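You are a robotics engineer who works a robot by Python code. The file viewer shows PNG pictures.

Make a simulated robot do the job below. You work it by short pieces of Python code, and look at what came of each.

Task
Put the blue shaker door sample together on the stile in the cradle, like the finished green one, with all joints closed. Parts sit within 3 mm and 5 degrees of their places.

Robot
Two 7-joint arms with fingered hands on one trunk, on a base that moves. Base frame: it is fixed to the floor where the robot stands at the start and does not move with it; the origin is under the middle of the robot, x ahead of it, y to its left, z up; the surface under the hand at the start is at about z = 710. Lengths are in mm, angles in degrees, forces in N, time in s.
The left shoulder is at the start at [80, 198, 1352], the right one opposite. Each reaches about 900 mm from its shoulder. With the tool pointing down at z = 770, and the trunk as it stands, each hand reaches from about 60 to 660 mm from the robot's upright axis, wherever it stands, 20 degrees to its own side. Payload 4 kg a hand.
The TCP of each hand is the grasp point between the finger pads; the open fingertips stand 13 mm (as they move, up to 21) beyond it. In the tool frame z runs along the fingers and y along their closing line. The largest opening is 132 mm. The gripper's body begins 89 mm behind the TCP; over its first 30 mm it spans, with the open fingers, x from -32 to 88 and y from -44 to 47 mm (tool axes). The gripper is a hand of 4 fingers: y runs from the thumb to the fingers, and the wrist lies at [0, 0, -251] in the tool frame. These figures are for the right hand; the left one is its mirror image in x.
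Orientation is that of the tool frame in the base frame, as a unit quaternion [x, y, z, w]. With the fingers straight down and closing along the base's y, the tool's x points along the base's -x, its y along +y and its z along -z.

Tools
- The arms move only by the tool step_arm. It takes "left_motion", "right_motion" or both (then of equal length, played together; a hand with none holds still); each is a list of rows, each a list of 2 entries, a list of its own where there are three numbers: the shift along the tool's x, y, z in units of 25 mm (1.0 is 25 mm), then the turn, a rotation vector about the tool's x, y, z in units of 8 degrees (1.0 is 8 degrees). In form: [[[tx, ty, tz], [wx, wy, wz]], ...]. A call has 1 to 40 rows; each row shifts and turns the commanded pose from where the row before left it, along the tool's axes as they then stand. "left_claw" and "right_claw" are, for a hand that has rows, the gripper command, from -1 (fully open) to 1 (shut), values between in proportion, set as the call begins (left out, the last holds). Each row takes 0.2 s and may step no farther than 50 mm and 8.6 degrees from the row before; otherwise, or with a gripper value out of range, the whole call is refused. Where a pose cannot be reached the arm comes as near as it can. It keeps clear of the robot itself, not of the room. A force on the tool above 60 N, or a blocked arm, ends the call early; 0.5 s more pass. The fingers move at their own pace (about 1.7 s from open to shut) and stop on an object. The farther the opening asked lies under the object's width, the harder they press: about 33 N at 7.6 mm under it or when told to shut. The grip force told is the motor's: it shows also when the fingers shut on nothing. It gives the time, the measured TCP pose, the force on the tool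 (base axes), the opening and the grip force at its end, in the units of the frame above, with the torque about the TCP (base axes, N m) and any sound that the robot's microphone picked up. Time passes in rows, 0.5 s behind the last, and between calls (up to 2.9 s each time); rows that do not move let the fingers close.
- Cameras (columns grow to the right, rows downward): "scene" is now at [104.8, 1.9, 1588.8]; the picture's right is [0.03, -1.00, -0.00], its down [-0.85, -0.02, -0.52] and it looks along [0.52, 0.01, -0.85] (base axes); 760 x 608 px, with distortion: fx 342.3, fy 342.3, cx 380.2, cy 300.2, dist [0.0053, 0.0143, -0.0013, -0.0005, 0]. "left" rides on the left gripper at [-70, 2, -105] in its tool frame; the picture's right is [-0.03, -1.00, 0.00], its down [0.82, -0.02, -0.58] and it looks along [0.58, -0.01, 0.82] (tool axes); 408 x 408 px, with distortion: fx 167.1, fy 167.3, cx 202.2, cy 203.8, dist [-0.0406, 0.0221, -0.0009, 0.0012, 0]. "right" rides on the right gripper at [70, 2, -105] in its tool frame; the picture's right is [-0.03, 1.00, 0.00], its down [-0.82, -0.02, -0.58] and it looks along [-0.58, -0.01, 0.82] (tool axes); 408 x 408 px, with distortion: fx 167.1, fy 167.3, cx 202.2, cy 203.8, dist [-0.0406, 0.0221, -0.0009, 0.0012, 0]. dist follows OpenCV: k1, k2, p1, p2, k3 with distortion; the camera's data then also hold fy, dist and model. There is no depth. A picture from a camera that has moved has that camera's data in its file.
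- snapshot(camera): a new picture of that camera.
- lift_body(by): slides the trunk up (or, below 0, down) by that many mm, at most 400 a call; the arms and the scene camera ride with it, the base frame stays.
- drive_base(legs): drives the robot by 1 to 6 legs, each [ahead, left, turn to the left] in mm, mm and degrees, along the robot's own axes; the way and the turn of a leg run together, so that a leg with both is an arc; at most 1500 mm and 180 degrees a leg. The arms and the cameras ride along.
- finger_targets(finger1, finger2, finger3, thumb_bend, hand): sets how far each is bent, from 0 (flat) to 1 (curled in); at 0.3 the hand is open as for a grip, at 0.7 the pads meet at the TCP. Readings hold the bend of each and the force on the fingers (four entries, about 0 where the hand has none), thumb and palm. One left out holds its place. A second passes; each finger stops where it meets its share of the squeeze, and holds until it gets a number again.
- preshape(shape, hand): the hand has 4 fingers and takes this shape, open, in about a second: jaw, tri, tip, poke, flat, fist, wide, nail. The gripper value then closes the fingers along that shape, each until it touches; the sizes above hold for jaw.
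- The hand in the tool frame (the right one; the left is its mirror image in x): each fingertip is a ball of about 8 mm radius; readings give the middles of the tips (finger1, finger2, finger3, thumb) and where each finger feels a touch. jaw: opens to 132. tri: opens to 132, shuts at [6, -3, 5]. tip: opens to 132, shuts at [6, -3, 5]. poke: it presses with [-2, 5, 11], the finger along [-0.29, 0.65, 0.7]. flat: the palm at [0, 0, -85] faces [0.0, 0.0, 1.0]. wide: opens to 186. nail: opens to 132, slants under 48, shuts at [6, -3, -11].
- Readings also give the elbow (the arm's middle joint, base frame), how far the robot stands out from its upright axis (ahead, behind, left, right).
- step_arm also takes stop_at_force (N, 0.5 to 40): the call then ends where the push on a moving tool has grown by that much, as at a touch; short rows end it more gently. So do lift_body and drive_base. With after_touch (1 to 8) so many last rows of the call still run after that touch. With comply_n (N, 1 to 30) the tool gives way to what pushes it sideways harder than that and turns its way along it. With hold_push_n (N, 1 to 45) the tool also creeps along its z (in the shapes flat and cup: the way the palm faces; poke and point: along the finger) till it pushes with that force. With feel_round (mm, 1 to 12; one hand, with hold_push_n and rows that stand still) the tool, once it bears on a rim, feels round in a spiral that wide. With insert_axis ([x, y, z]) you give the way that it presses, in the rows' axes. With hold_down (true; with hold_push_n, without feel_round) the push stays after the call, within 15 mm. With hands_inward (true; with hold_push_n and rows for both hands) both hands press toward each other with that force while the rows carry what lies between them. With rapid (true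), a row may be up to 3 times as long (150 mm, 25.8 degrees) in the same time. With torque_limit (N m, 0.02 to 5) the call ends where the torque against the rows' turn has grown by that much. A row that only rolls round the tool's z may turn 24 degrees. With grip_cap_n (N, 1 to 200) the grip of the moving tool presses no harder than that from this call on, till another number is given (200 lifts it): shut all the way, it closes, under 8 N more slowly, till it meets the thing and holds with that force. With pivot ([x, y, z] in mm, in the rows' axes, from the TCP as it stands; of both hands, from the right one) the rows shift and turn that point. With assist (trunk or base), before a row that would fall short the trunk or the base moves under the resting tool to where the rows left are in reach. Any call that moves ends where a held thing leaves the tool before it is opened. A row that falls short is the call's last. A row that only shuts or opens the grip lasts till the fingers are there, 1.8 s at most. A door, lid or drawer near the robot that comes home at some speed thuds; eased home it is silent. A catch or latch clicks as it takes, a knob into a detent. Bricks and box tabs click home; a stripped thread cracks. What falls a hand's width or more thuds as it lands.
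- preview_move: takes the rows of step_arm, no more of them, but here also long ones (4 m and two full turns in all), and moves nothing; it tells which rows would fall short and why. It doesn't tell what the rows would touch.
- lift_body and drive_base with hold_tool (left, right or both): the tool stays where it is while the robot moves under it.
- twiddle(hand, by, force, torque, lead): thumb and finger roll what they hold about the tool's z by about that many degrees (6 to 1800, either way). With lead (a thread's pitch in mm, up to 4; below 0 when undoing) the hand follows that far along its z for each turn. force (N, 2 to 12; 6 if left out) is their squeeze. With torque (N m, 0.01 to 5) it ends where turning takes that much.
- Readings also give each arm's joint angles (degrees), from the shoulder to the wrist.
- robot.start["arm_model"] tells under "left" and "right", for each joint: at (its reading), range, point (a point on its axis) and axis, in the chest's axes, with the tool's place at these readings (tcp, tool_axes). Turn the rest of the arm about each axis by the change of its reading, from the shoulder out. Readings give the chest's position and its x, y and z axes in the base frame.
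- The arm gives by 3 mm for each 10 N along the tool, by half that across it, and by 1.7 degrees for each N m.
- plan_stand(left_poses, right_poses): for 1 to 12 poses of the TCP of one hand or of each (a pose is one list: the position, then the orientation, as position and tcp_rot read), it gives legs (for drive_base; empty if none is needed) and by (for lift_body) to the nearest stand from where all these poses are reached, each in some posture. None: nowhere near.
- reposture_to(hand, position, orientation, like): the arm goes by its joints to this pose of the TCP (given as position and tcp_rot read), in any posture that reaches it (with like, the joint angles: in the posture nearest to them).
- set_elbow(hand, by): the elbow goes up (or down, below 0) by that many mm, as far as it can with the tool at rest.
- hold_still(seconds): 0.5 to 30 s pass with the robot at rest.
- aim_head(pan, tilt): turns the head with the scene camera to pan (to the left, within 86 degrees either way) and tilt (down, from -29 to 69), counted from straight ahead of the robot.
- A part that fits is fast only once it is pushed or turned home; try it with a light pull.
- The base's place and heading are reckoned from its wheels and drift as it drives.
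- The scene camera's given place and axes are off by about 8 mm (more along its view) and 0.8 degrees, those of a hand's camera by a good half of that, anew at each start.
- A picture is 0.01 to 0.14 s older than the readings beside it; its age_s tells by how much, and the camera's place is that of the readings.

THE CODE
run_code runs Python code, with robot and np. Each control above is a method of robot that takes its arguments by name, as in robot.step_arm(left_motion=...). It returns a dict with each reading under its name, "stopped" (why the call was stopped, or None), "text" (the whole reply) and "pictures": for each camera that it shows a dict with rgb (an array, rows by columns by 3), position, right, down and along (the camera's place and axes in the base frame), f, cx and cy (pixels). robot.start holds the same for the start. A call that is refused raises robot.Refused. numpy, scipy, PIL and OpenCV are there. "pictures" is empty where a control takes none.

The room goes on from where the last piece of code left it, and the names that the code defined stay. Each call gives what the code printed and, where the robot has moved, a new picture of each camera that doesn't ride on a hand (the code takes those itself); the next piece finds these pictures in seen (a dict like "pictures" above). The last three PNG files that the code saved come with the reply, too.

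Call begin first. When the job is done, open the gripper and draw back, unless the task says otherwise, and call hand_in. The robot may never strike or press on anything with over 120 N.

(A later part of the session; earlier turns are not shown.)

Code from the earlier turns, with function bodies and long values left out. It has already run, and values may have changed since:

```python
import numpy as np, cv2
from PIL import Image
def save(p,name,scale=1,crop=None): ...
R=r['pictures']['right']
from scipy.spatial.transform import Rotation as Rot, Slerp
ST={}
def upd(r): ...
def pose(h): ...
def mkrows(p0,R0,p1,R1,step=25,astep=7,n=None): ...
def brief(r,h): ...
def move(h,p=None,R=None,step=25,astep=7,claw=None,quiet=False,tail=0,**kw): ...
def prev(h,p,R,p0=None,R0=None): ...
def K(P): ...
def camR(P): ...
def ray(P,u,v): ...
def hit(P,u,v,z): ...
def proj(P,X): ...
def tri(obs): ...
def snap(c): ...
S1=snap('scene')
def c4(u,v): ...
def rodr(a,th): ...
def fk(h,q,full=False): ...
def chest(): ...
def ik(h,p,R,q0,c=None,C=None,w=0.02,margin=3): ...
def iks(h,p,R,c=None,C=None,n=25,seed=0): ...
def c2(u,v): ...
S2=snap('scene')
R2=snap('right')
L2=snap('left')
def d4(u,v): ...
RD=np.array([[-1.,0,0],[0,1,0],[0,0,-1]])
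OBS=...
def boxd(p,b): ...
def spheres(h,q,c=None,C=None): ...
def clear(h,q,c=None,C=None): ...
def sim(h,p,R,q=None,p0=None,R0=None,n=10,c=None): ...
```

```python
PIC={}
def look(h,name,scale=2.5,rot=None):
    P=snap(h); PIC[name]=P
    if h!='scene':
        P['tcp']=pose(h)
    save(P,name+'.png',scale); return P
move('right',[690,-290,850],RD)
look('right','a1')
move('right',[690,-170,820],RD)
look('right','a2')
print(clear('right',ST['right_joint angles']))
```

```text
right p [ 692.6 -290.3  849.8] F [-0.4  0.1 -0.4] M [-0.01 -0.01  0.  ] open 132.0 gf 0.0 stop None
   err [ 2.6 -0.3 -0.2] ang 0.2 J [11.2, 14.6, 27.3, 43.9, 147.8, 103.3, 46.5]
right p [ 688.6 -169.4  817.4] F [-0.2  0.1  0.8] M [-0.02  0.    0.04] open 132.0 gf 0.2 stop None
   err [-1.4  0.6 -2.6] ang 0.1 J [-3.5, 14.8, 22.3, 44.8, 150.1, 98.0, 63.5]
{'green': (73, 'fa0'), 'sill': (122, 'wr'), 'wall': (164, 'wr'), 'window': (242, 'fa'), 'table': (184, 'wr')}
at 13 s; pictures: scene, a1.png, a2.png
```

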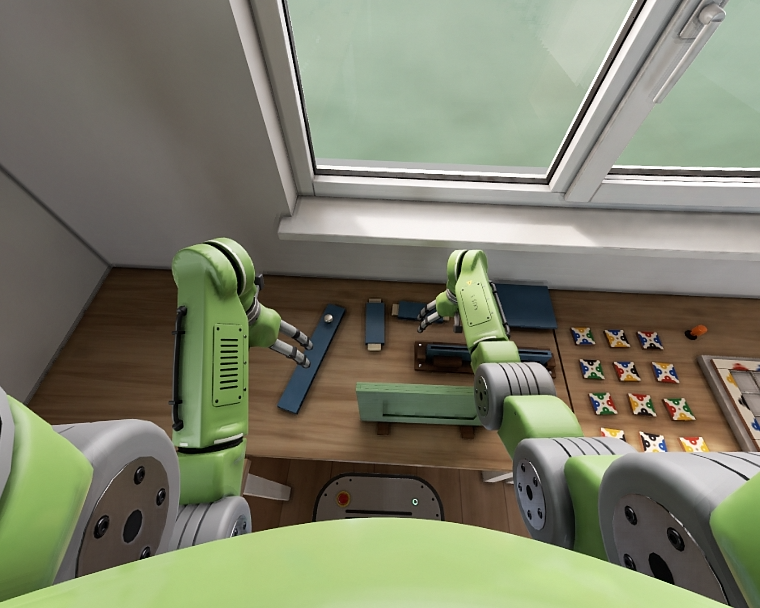

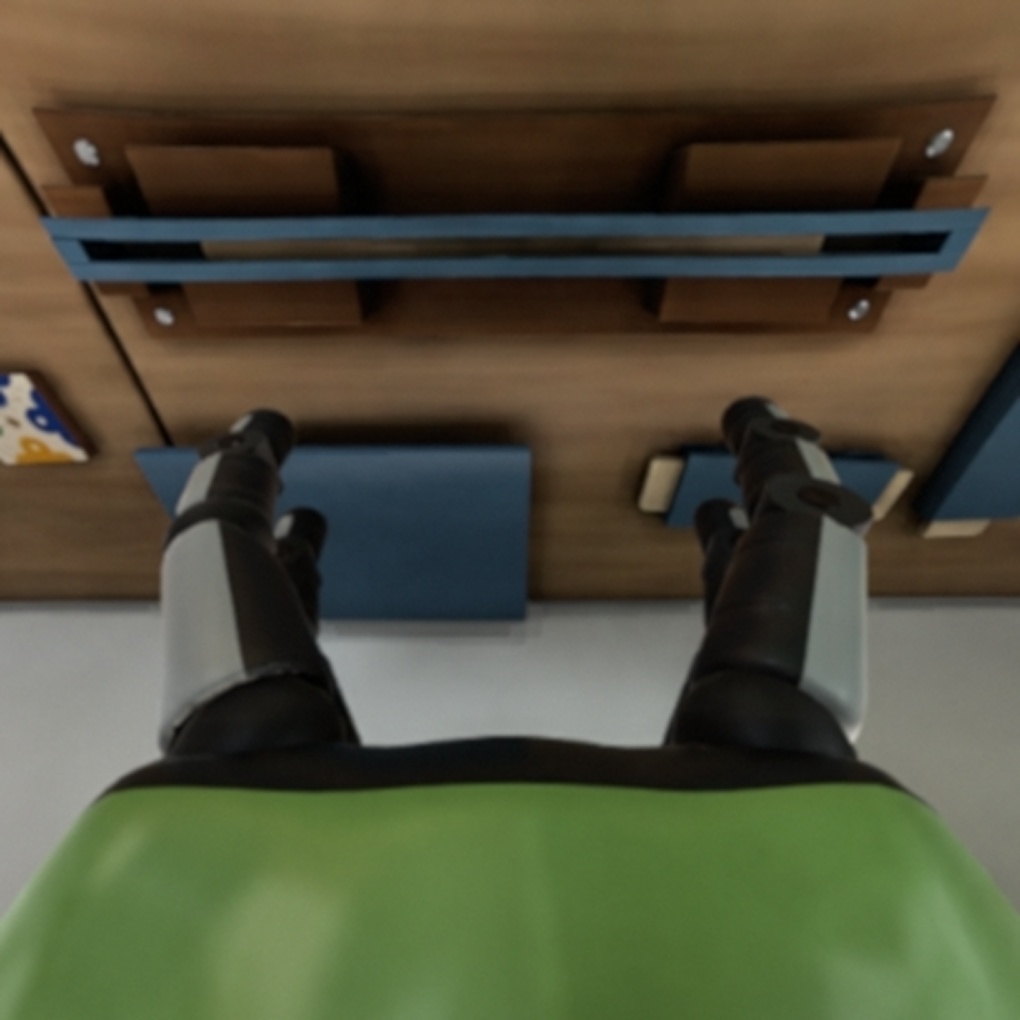

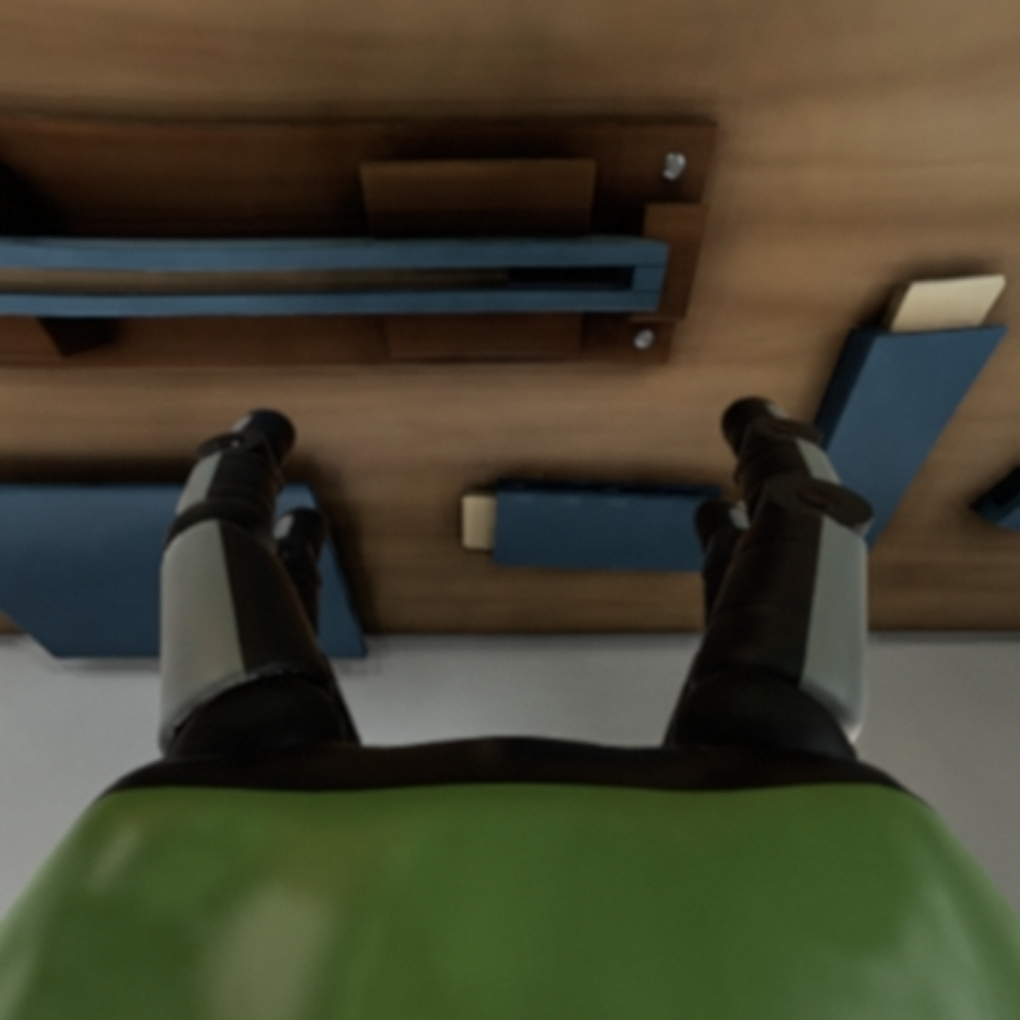

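```python
def show(P,name,crop=None,scale=4,gamma=0.6,grid=None,pts=None,lines=None):
    if isinstance(P,str): P=PIC[P]
    a=P['rgb']; H,W=a.shape[:2]
    if crop is None: crop=(0,0,W,H)
    x0,y0,x1,y1=[int(v) for v in crop]; x0=max(0,x0);y0=max(0,y0);x1=min(W,x1);y1=min(H,y1)
    a=a[y0:y1,x0:x1].astype(np.float32)/255
    a=cv2.resize(a,None,fx=scale,fy=scale,interpolation=cv2.INTER_CUBIC).clip(0,1)**gamma
    a=np.ascontiguousarray((a*255).astype(np.uint8))
    f=lambda u,v:((u-x0+.5)*scale-.5,(v-y0+.5)*scale-.5)
    if grid:
        for u in range((x0//grid+1)*grid,x1,grid):
            X=int(round(f(u,0)[0])); cv2.line(a,(X,0),(X,8),(255,255,0),1); cv2.putText(a,str(u),(X-12,20),0,.4,(255,255,0),1)
        for v in range((y0//grid+1)*grid,y1,grid):
            Y=int(round(f(0,v)[1])); cv2.line(a,(0,Y),(8,Y),(255,255,0),1); cv2.putText(a,str(v),(10,Y+4),0,.4,(255,255,0),1)
    if pts is not None:
        for u,v in proj(P,pts):
            X,Y=f(u,v); cv2.circle(a,(int(round(X)),int(round(Y))),2,(255,0,0),-1)
    if lines is not None:
        for A,B in lines:
            uv=proj(P,np.linspace(A,B,20)); XY=np.array([f(u,v) for u,v in uv])
            if np.abs(XY).max()<1e5: cv2.polylines(a,[np.round(XY*16).astype(np.int32)],False,(255,0,0),1,cv2.LINE_AA,4)
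    Image.fromarray(a).save(name if name.endswith('.png') else name+'.png'); return a
def Rz(a): return Rot.from_euler('z',a,degrees=True).as_matrix()
def Ry(a): return Rot.from_euler('y',a,degrees=True).as_matrix()
def Rx(a): return Rot.from_euler('x',a,degrees=True).as_matrix()
sim('right',[740,-60,800],RD)
move('right',[740,-60,800],RD)
look('right','a3'); show('a3','a3',(0,0,408,300),3)
show('a2','a2z',(170,90,408,250),6)
print(clear('right',ST['right_joint angles']),ST['chest position'])
```

```text
sim right [740. -60. 800.] q [-15.  60. -15.  14. 161.  69.  86.] maxerr 8 {'green': (76, 'fa0'), 'sill': (75, 'wr')}
right p [734.9 -66.4 803.9] F [ 0.2  0.1 -0.7] M [-0.01 -0.02  0.  ] open 132.0 gf 0.1 stop None
   err [-5.1 -6.4  3.9] ang 0.7 J [-14.3, 47.0, -3.1, 22.6, 157.7, 77.9, 81.9]
{'green': (129, 'fa0'), 'sill': (75, 'wr'), 'wall': (117, 'wr'), 'window': (196, 'fa'), 'table': (171, 'wr')} [140.6, 0.8, 1421.1]
at 15 s; pictures: scene, a3.png, a2z.png
```

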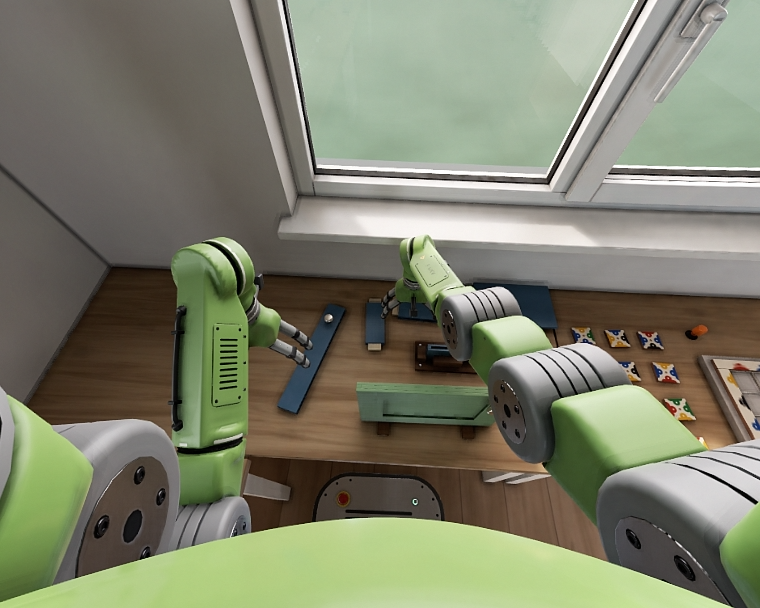

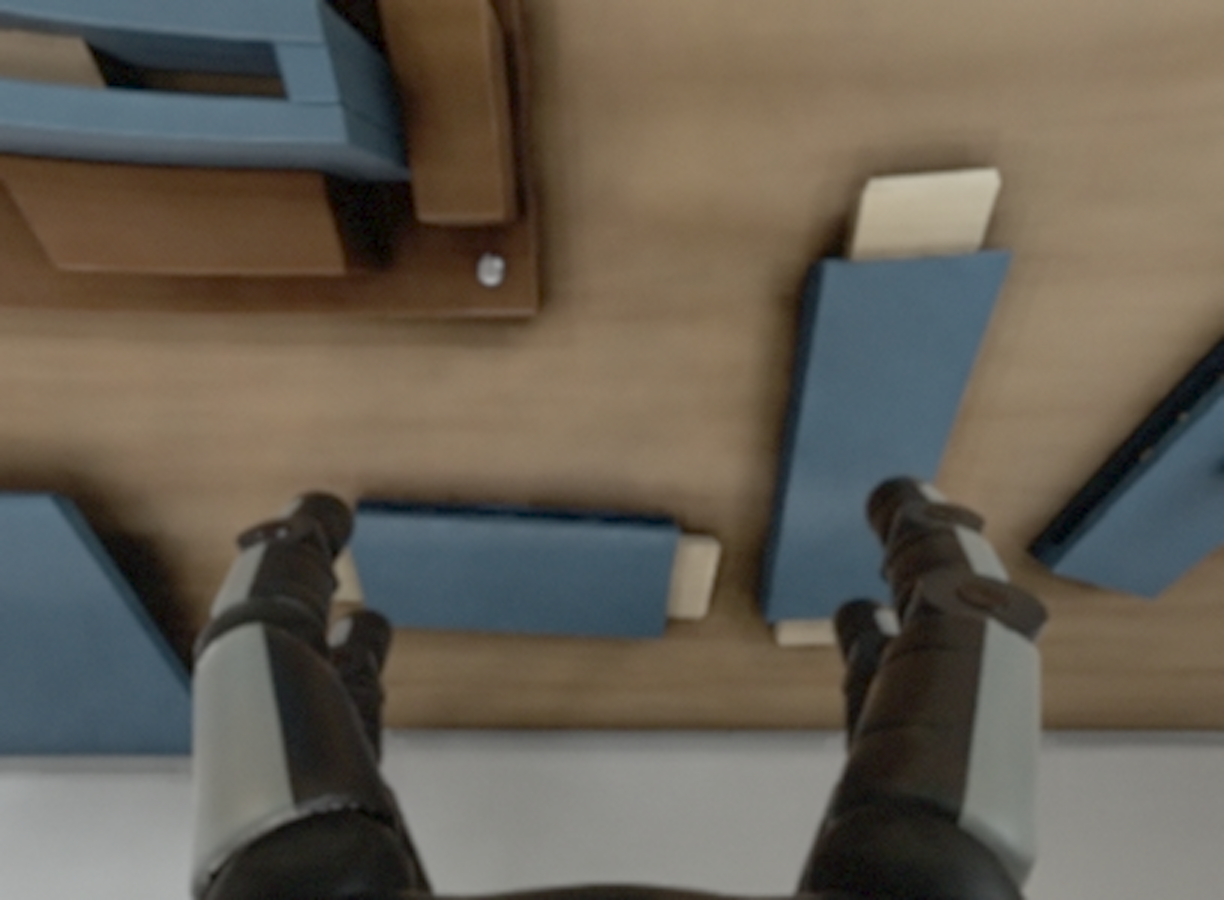

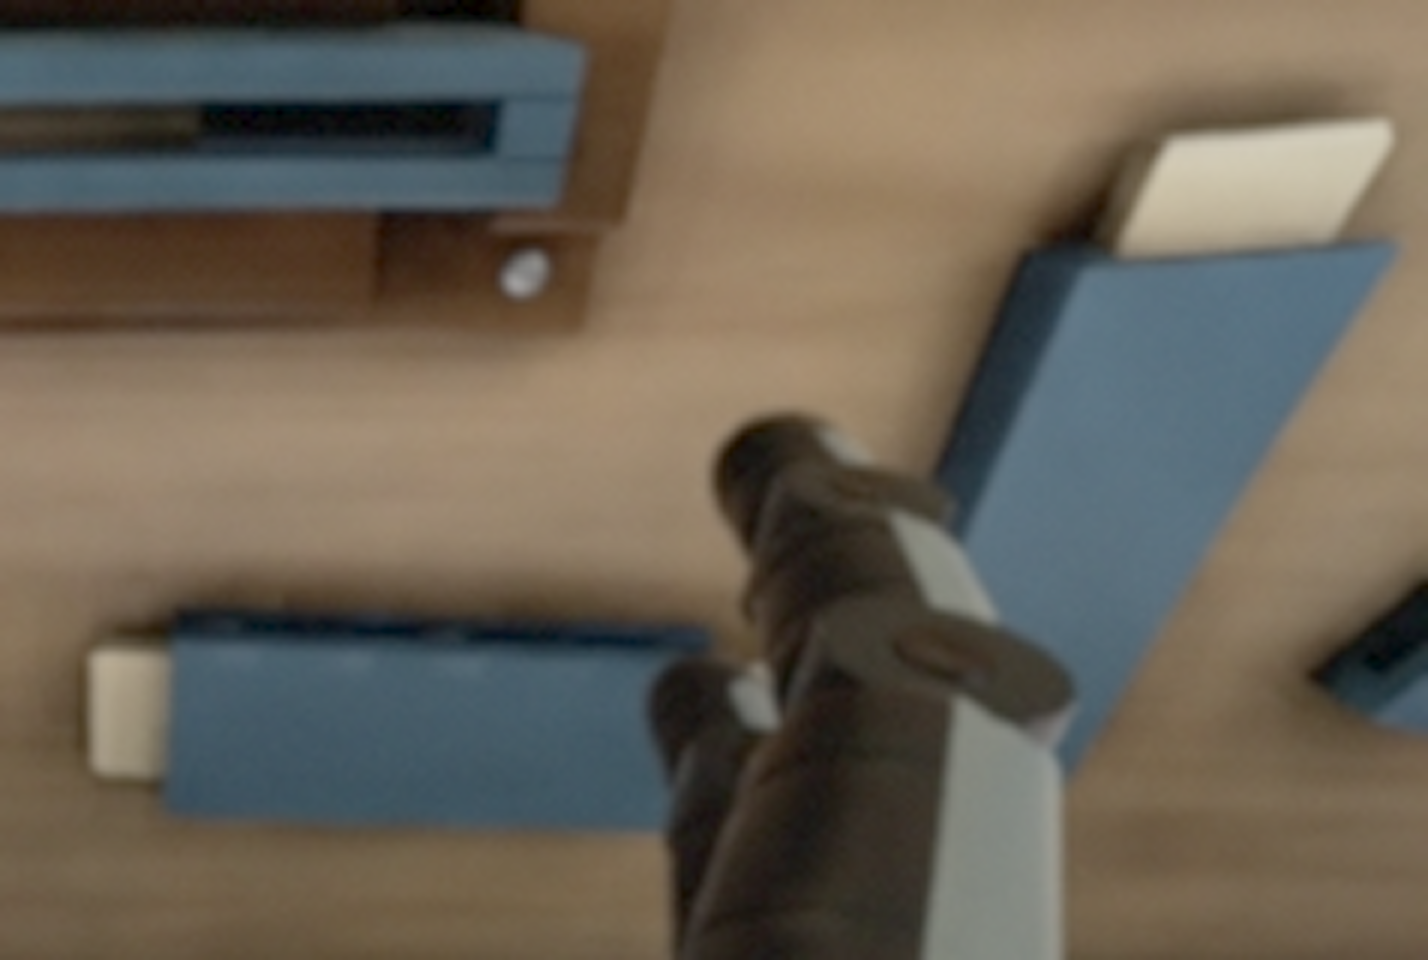

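```python
move('right',[690,-170,860],RD,quiet=True)
move('right',[620,-200,1030],RD)
move('left',[600,200,1030],RD)
r=upd(robot.drive_base(legs=[[60,-75,0]])); print(r['stopped'],r['robot x, y, heading'],r['chest position'],r['left_position'],r['right_position'])
look('scene','s3',1); show('s3','s3',(240,270,600,460),4,0.8)
```

```text
right p [ 618.1 -196.4 1030.5] F [ 0.5  0.  -0.2] M [0.01 0.05 0.01] open 132.0 gf 0.2 stop None
   err [-1.9  3.6  0.5] ang 0.2 J [0.0, -13.3, 61.9, 68.5, 110.0, 159.4, 20.0]
left p [ 598.6  201.7 1030.2] F [-0.5 -0.7  1.1] M [ 0.02 -0.03 -0.05] open 131.8 gf 0.0 stop None
   err [-1.4  1.7  0.2] ang 0.2 J [0.5, -27.2, 81.4, 56.7, 123.0, 144.1, -147.6]
None [197.9, -73.2, 0.0] [201.7, -76.2, 1425.0] [659.3, 125.4, 1029.2] [681.0, -274.6, 1028.6]
at 23 s; pictures: scene, s3.png
```

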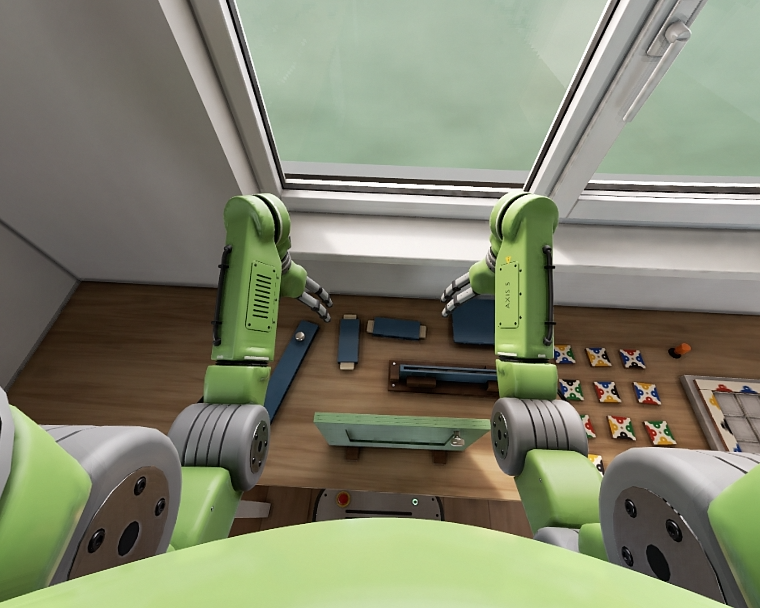

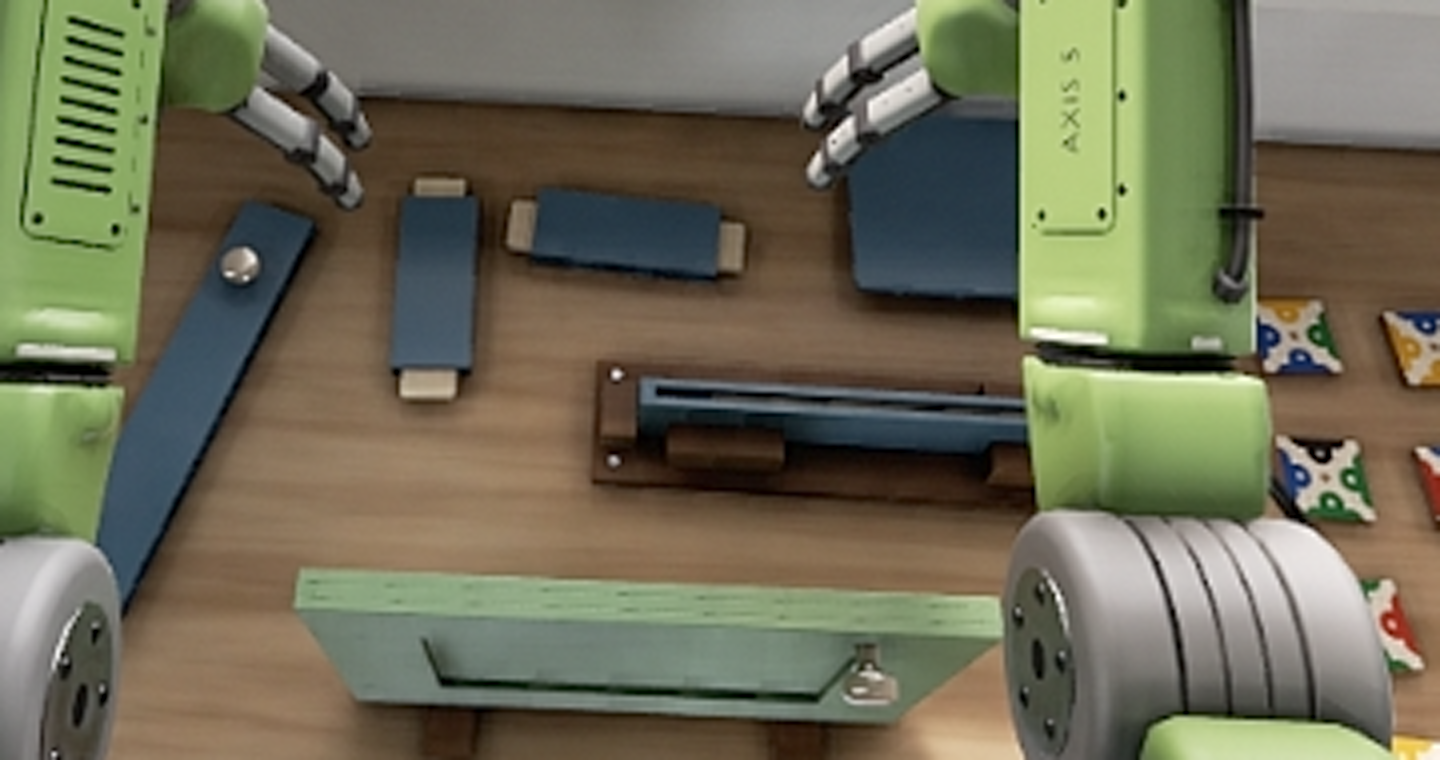

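```python
c,C=chest()
for h in('left','right'): print(h,clear(h,ST[h+'_joint angles'],c-[0,0,70],C))
r=upd(robot.lift_body(by=-70)); print(r['stopped'],r['chest position'])
def Rt(yaw): return Rz(yaw)@RD
def go(h,p,R,minc=25,**kw):
    p0,R0=pose(h); q=ST[h+'_joint angles']; p=np.array(p,float); rv=Rot.from_matrix(R0.T@R).as_rotvec(); worst=(999,)
    for t in np.linspace(0,1,9)[1:]:
        q,e=ik(h,p0+(p-p0)*t,R0@Rot.from_rotvec(rv*t).as_matrix(),q)
        for k,v in clear(h,q).items():
            if v[0]<worst[0]: worst=(v[0],k,v[1])
    if worst[0]<minc: raise Exception(f'clearance {worst}')
    r=move(h,p,R,**kw)
    cl=min((v[0],k,v[1]) for k,v in clear(h,ST[h+'_joint angles']).items())
    if cl[0]<60: print('   clearance',cl)
    return r
for i,(p,yaw) in enumerate([([690,-290,860],0),([690,-160,820],0),([690,-420,820],0),([640,-400,830],-60),([630,-440,830],-90)]):
    go('right',p,Rt(yaw)); look('right','b%d'%i,1)
def sheet(names,fn='sheet.png',cols=3,scale=1.3,gamma=0.7):
    ims=[show(n,'tmp',None,scale,gamma) for n in names]
    while len(ims)%cols: ims.append(np.zeros_like(ims[0]))
    import os; os.remove('tmp.png')
    Image.fromarray(np.vstack([np.hstack(ims[i:i+cols]) for i in range(0,len(ims),cols)])).save(fn)
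import os
def look(h,name,scale=None):
    P=snap(h); PIC[name]=P; P['hand']=h
    if h!='scene': P['tcp']=pose(h)
    if scale: show(P,name,None,scale,0.7)
    return P
for i in range(5): PIC['b%d'%i]['hand']='right'; os.remove('b%d.png'%i)
sheet(['b%d'%i for i in range(5)])
```

```text
left {'green': (122, 'fa0'), 'sill': (132, 'cam'), 'wall': (170, 'cam'), 'window': (233, 'cam'), 'table': (325, 'wr')}
right {'green': (81, 'ua2'), 'sill': (159, 'wr'), 'wall': (197, 'wr'), 'window': (251, 'fa'), 'table': (326, 'wr')}
None [198.8, -73.1, 1358.8]
right p [ 690.5 -289.8  861.3] F [0.3 0.4 0.1] M [ 0.03 -0.03  0.01] open 132.0 gf 0.0 stop None
   err [0.5 0.2 1.3] ang 0.2 J [2.8, -3.9, 35.7, 73.6, 130.9, 133.2, 38.1]
   clearance (33, 'green', 'fa0')
Traceback (most recent call last):
  File "code13", line 18, in <module>
    go('right',p,Rt(yaw)); look('right','b%d'%i,1)
    ~~^^^^^^^^^^^^^^^^^^^
  File "code13", line 12, in go
    if worst[0]<minc: raise Exception(f'clearance {worst}')
                      ^^^^^^^^^^^^^^^^^^^^^^^^^^^^^^^^^^^^^
Exception: clearance (16, 'green', 'fa0')
at 26 s; pictures: scene, b0.png
```

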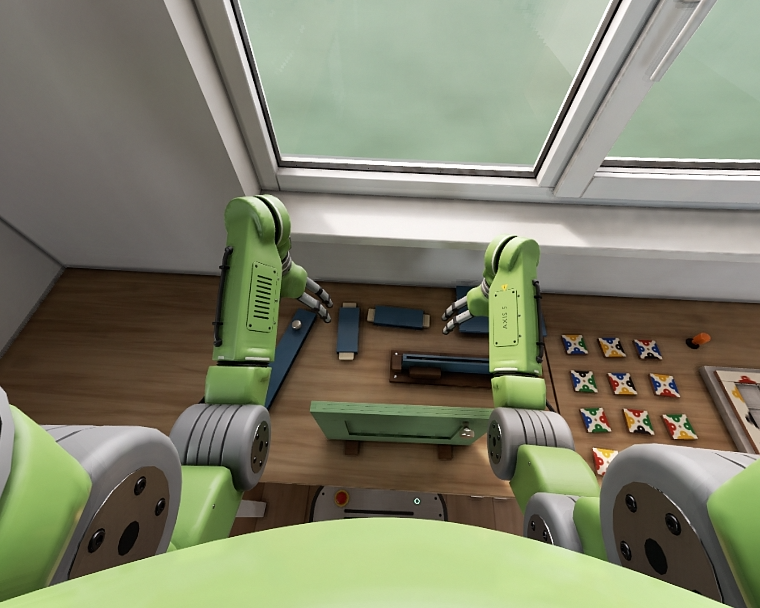

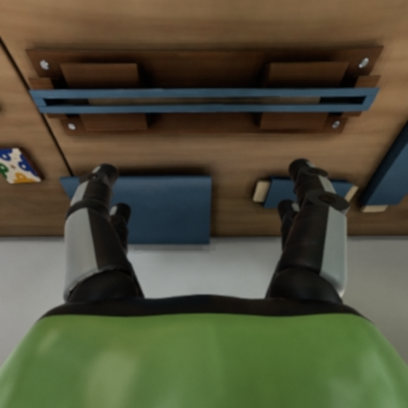

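```python
r=upd(robot.lift_body(by=70)); print(r['stopped'],r['chest position'])
def sheet(names,fn='sheet.png',cols=3,scale=1.3,gamma=0.7):
    ims=[show(n,'tmp',None,scale,gamma) for n in names]
    while len(ims)%cols: ims.append(np.zeros_like(ims[0]))
    os.remove('tmp.png')
    Image.fromarray(np.vstack([np.hstack(ims[i:i+cols]) for i in range(0,len(ims),cols)])).save(fn)
import os
def look(h,name,scale=None):
    P=snap(h); PIC[name]=P; P['hand']=h
    if h!='scene': P['tcp']=pose(h)
    if scale: show(P,name,None,scale,0.7)
    return P
for n in('b0','a1','a2','a3'): PIC[n]['hand']='right'
for i,(p,yaw) in enumerate([([690,-160,830],0),([690,-420,820],0),([660,-420,830],-50),([635,-480,830],-90)]):
    go('right',p,Rt(yaw),tail=2); look('right','b%d'%(i+1))
sheet(['b%d'%i for i in range(5)])
```

```text
None [199.2, -73.0, 1423.2]
right p [ 691.4 -159.4  830.5] F [ 0.4 -0.5 -1.4] M [0.03 0.02 0.01] open 132.0 gf 0.1 stop None
   err [1.4 0.6 0.5] ang 0.1 J [-15.0, 5.7, 19.9, 64.0, 145.2, 108.5, 70.1]
   clearance (59, 'green', 'fa0')
right p [ 689.2 -420.1  819.1] F [-0.1 -0.7 -0.1] M [ 0.01  0.   -0.01] open 132.0 gf 0.1 stop None
   err [-0.8 -0.1 -0.9] ang 0.3 J [20.0, 8.7, 19.4, 58.4, 146.8, 104.8, 37.0]
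right p [ 660.2 -421.6  828.6] F [-0.3 -0.9 -0.3] M [ 0.03 -0.03  0.  ] open 132.0 gf 0.0 stop None
   err [ 0.2 -1.6 -1.4] ang 0.2 J [21.5, 2.6, 20.0, 68.0, 144.5, 110.3, 82.9]
right p [ 635.8 -480.3  831.3] F [-0.8 -0.2 -0.1] M [-0.01 -0.01  0.03] open 132.0 gf 0.0 stop None
   err [ 0.8 -0.3  1.3] ang 0.2 J [30.5, 4.0, 17.9, 69.2, 144.1, 111.0, 113.6]
at 37 s; pictures: scene, sheet.png
```

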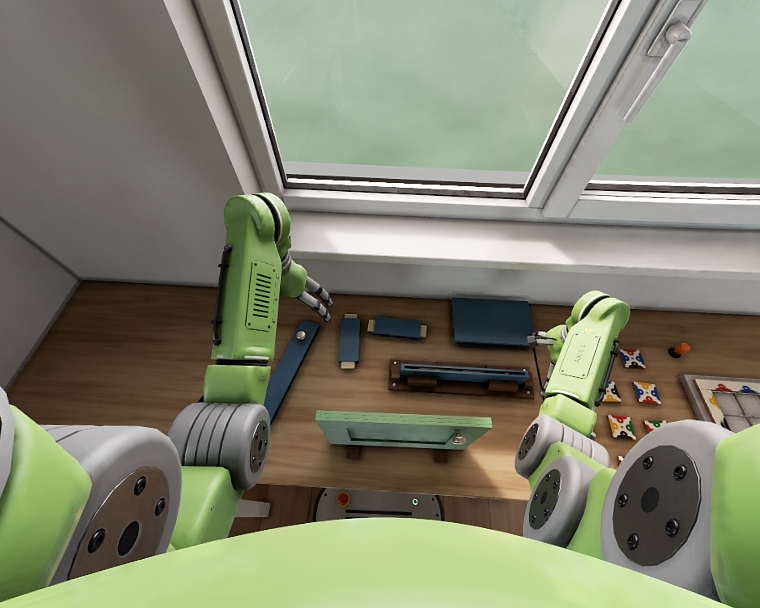

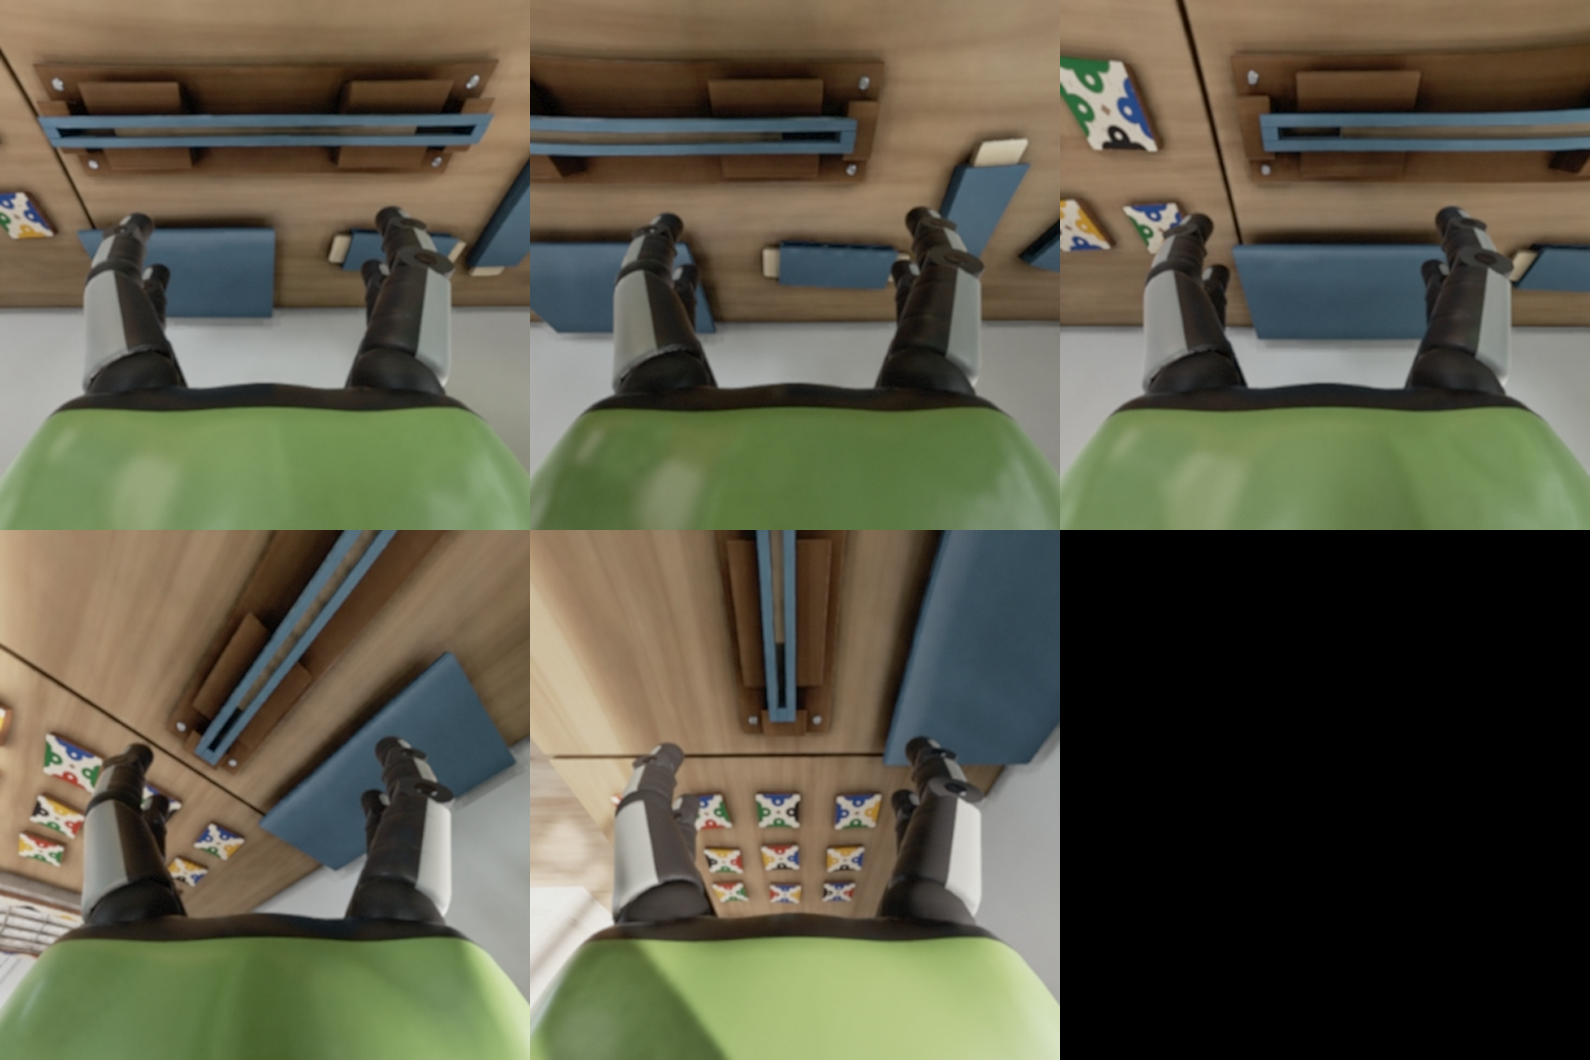

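```python
go('right',[635,-400,840],Rt(0),quiet=True)
for i,(p,Rr) in enumerate([([635,-400,830],Rt(90)),([635,-250,840],Rt(90)),([635,-130,830],Rt(90)),([650,-300,900],Rt(45)@Ry(15)),([690,-450,800],Rt(45)@Ry(-20))]):
    go('right',p,Rr,tail=2); look('right','b%d'%(i+5))
sheet(['b%d'%i for i in range(5,10)])
```

```text
right p [ 635.9 -401.7  829.9] F [ 0.7 -0.2 -0.2] M [-0.03 -0.01 -0.02] open 132.0 gf 0.1 stop None
   err [ 0.9 -1.7 -0.1] ang 0.5 J [20.2, -8.7, 32.2, 66.6, 145.1, 109.3, -55.0]
right p [ 631.  -247.6  840.7] F [-0.1  0.2 -0.5] M [0.03 0.02 0.02] open 132.0 gf 0.0 stop None
   err [-4.   2.4  0.7] ang 0.0 J [-3.5, -14.2, 33.2, 73.7, 142.9, 113.3, -33.7]
   clearance (55, 'green', 'fa0')
right p [ 637.2 -130.8  830.8] F [-0.4  0.  -0.2] M [-0.02  0.    0.  ] open 132.0 gf 0.1 stop None
   err [ 2.2 -0.8  0.8] ang 0.2 J [-21.0, -6.0, 28.3, 68.3, 144.5, 110.1, -14.6]
   clearance (53, 'green', 'fa0')
right p [ 650.4 -299.5  899.4] F [-0.2  0.1 -0.6] M [ 0.03 -0.01 -0.01] open 132.0 gf 0.0 stop None
   err [ 0.4  0.5 -0.6] ang 0.5 J [-2.2, -4.5, 39.5, 62.5, 116.3, 139.1, -8.5]
right p [ 687.1 -431.2  814.7] F [ 0.6 -0.9 -0.1] M [-0.02  0.04  0.  ] open 132.0 gf 0.0 stop None
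   err [-2.9 18.8 14.7] ang 4.5 J [30.0, 3.9, 19.3, 64.8, 164.0, 100.8, -17.6]
at 52 s; pictures: scene, sheet.png
```

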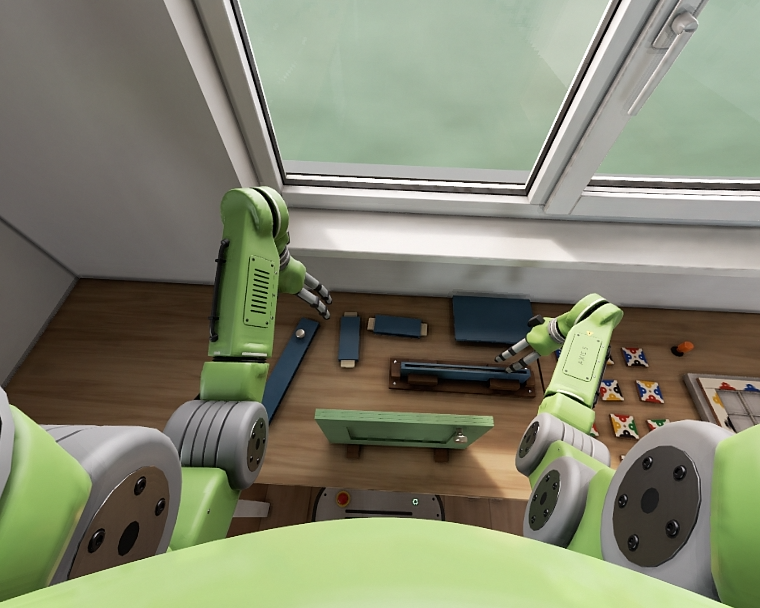

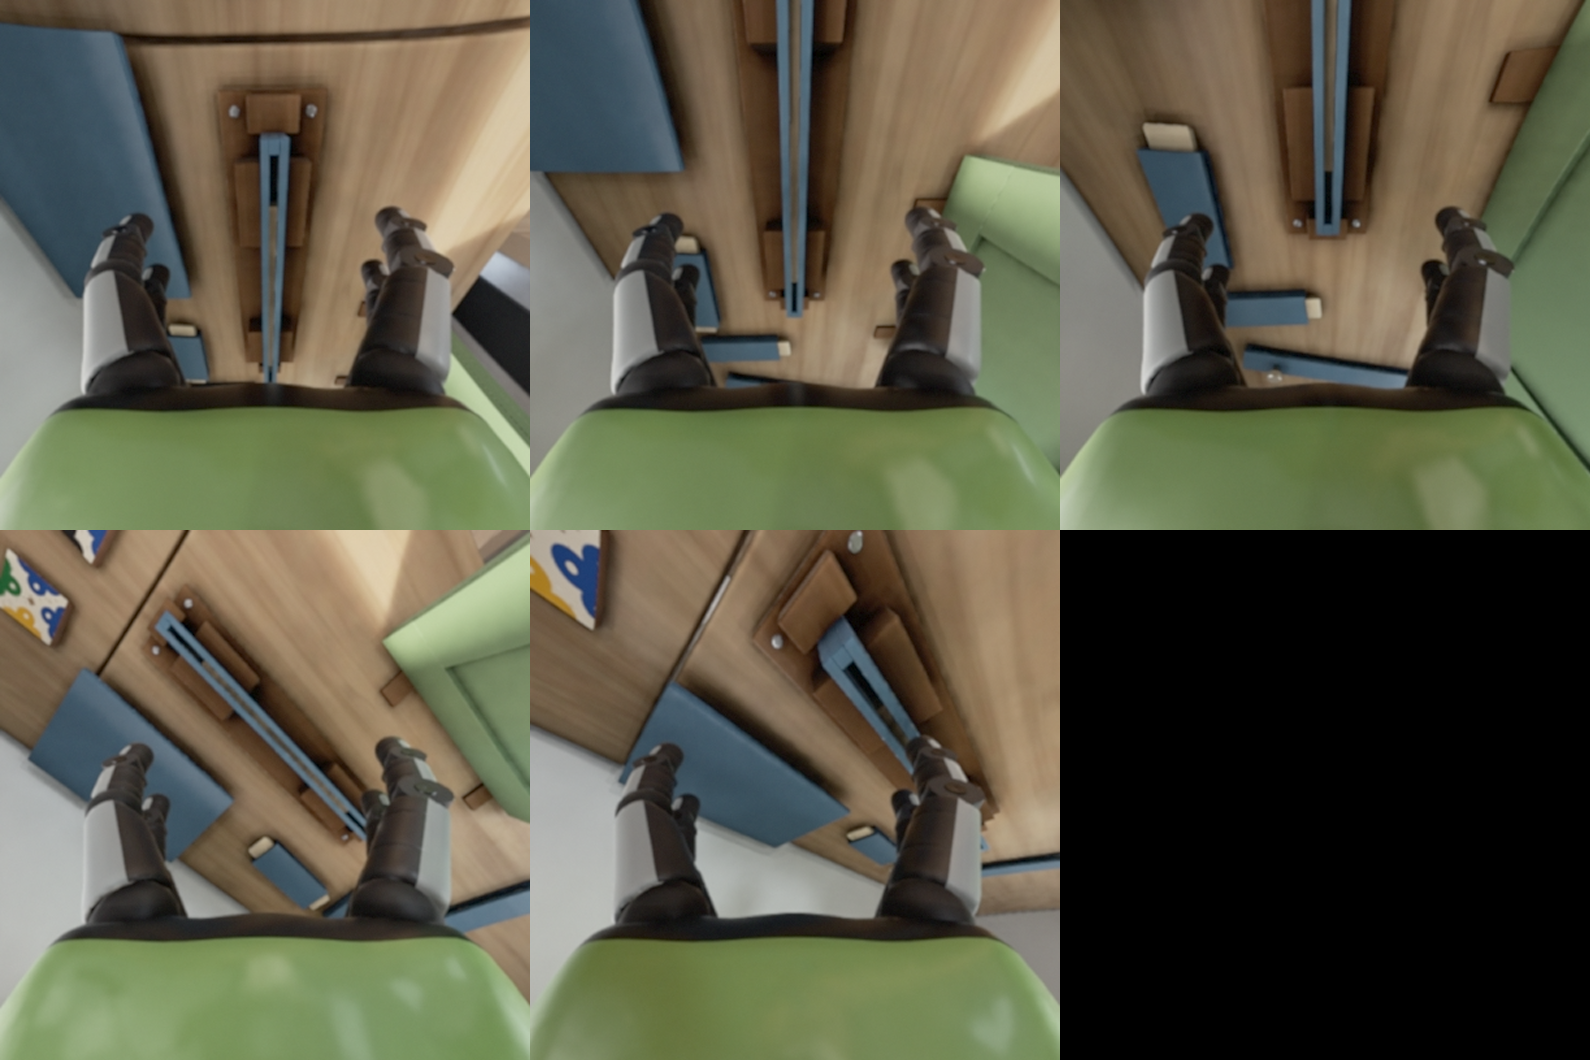

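```python
go('right',[650,-450,960],Rt(0))
go('left',[660,125,930],Rt(90),quiet=True)
for i,(p,Rr) in enumerate([([700,60,810],Rt(90)),([650,-110,840],Rt(90)),([690,-110,840],Rt(180)),([740,20,810],Rt(180)),([700,150,850],Rt(180)),([640,200,850],Rt(250))]):
    go('left',p,Rr,tail=2); look('left','c%d'%(i))
sheet(['c%d'%i for i in range(6)])
```

```text
right p [ 648.5 -448.6  958.9] F [-0.7  0.6  0.1] M [-0.01  0.02  0.03] open 132.0 gf 0.1 stop None
   err [-1.5  1.4 -1.1] ang 0.5 J [25.7, -5.7, 42.4, 74.8, 122.2, 145.1, 6.9]
left p [699.3  60.4 811.6] F [ 0.   0.6 -0.9] M [ 0.02  0.01 -0.04] open 131.8 gf 0.1 stop None
   err [-0.7  0.4  1.6] ang 0.5 J [-8.6, 4.5, 23.7, 57.3, 147.9, 103.2, -24.2]
left p [ 651.4 -110.9  838.7] F [ 0.5  0.3 -0.7] M [-0.01  0.02 -0.01] open 131.8 gf 0.1 stop None
   err [ 1.4 -0.9 -1.3] ang 0.5 J [-32.5, 6.1, 24.5, 59.1, 144.7, 108.6, -2.3]
left p [ 690.8 -109.2  840.7] F [ 0.  -0.4  0. ] M [ 0.04 -0.01  0.01] open 131.8 gf 0.0 stop None
   err [0.8 0.8 0.7] ang 0.4 J [-29.6, 17.5, 14.8, 56.0, 145.7, 107.4, 85.3]
left p [737.7  19.4 808.1] F [-0.9  0.3 -1.2] M [-0.01  0.01  0.02] open 131.8 gf 0.0 stop None
   err [-2.3 -0.6 -1.9] ang 0.4 J [-12.7, 19.2, 11.4, 52.0, 150.0, 98.9, 72.2]
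left p [699.2 148.8 852.5] F [ 0.  -0.5  0.5] M [ 0.03 -0.02 -0.01] open 131.8 gf 0.1 stop None
   err [-0.8 -1.2  2.5] ang 0.3 J [3.4, 2.6, 23.7, 67.8, 142.0, 114.9, 48.8]
left p [640.5 202.4 849.1] F [ 0.   0.1 -0.3] M [0.01 0.01 0.  ] open 131.8 gf 0.0 stop None
   err [ 0.5  2.4 -0.9] ang 0.4 J [12.0, -6.0, 21.8, 80.8, 139.9, 118.8, 107.6]
at 71 s; pictures: scene, sheet.png
```

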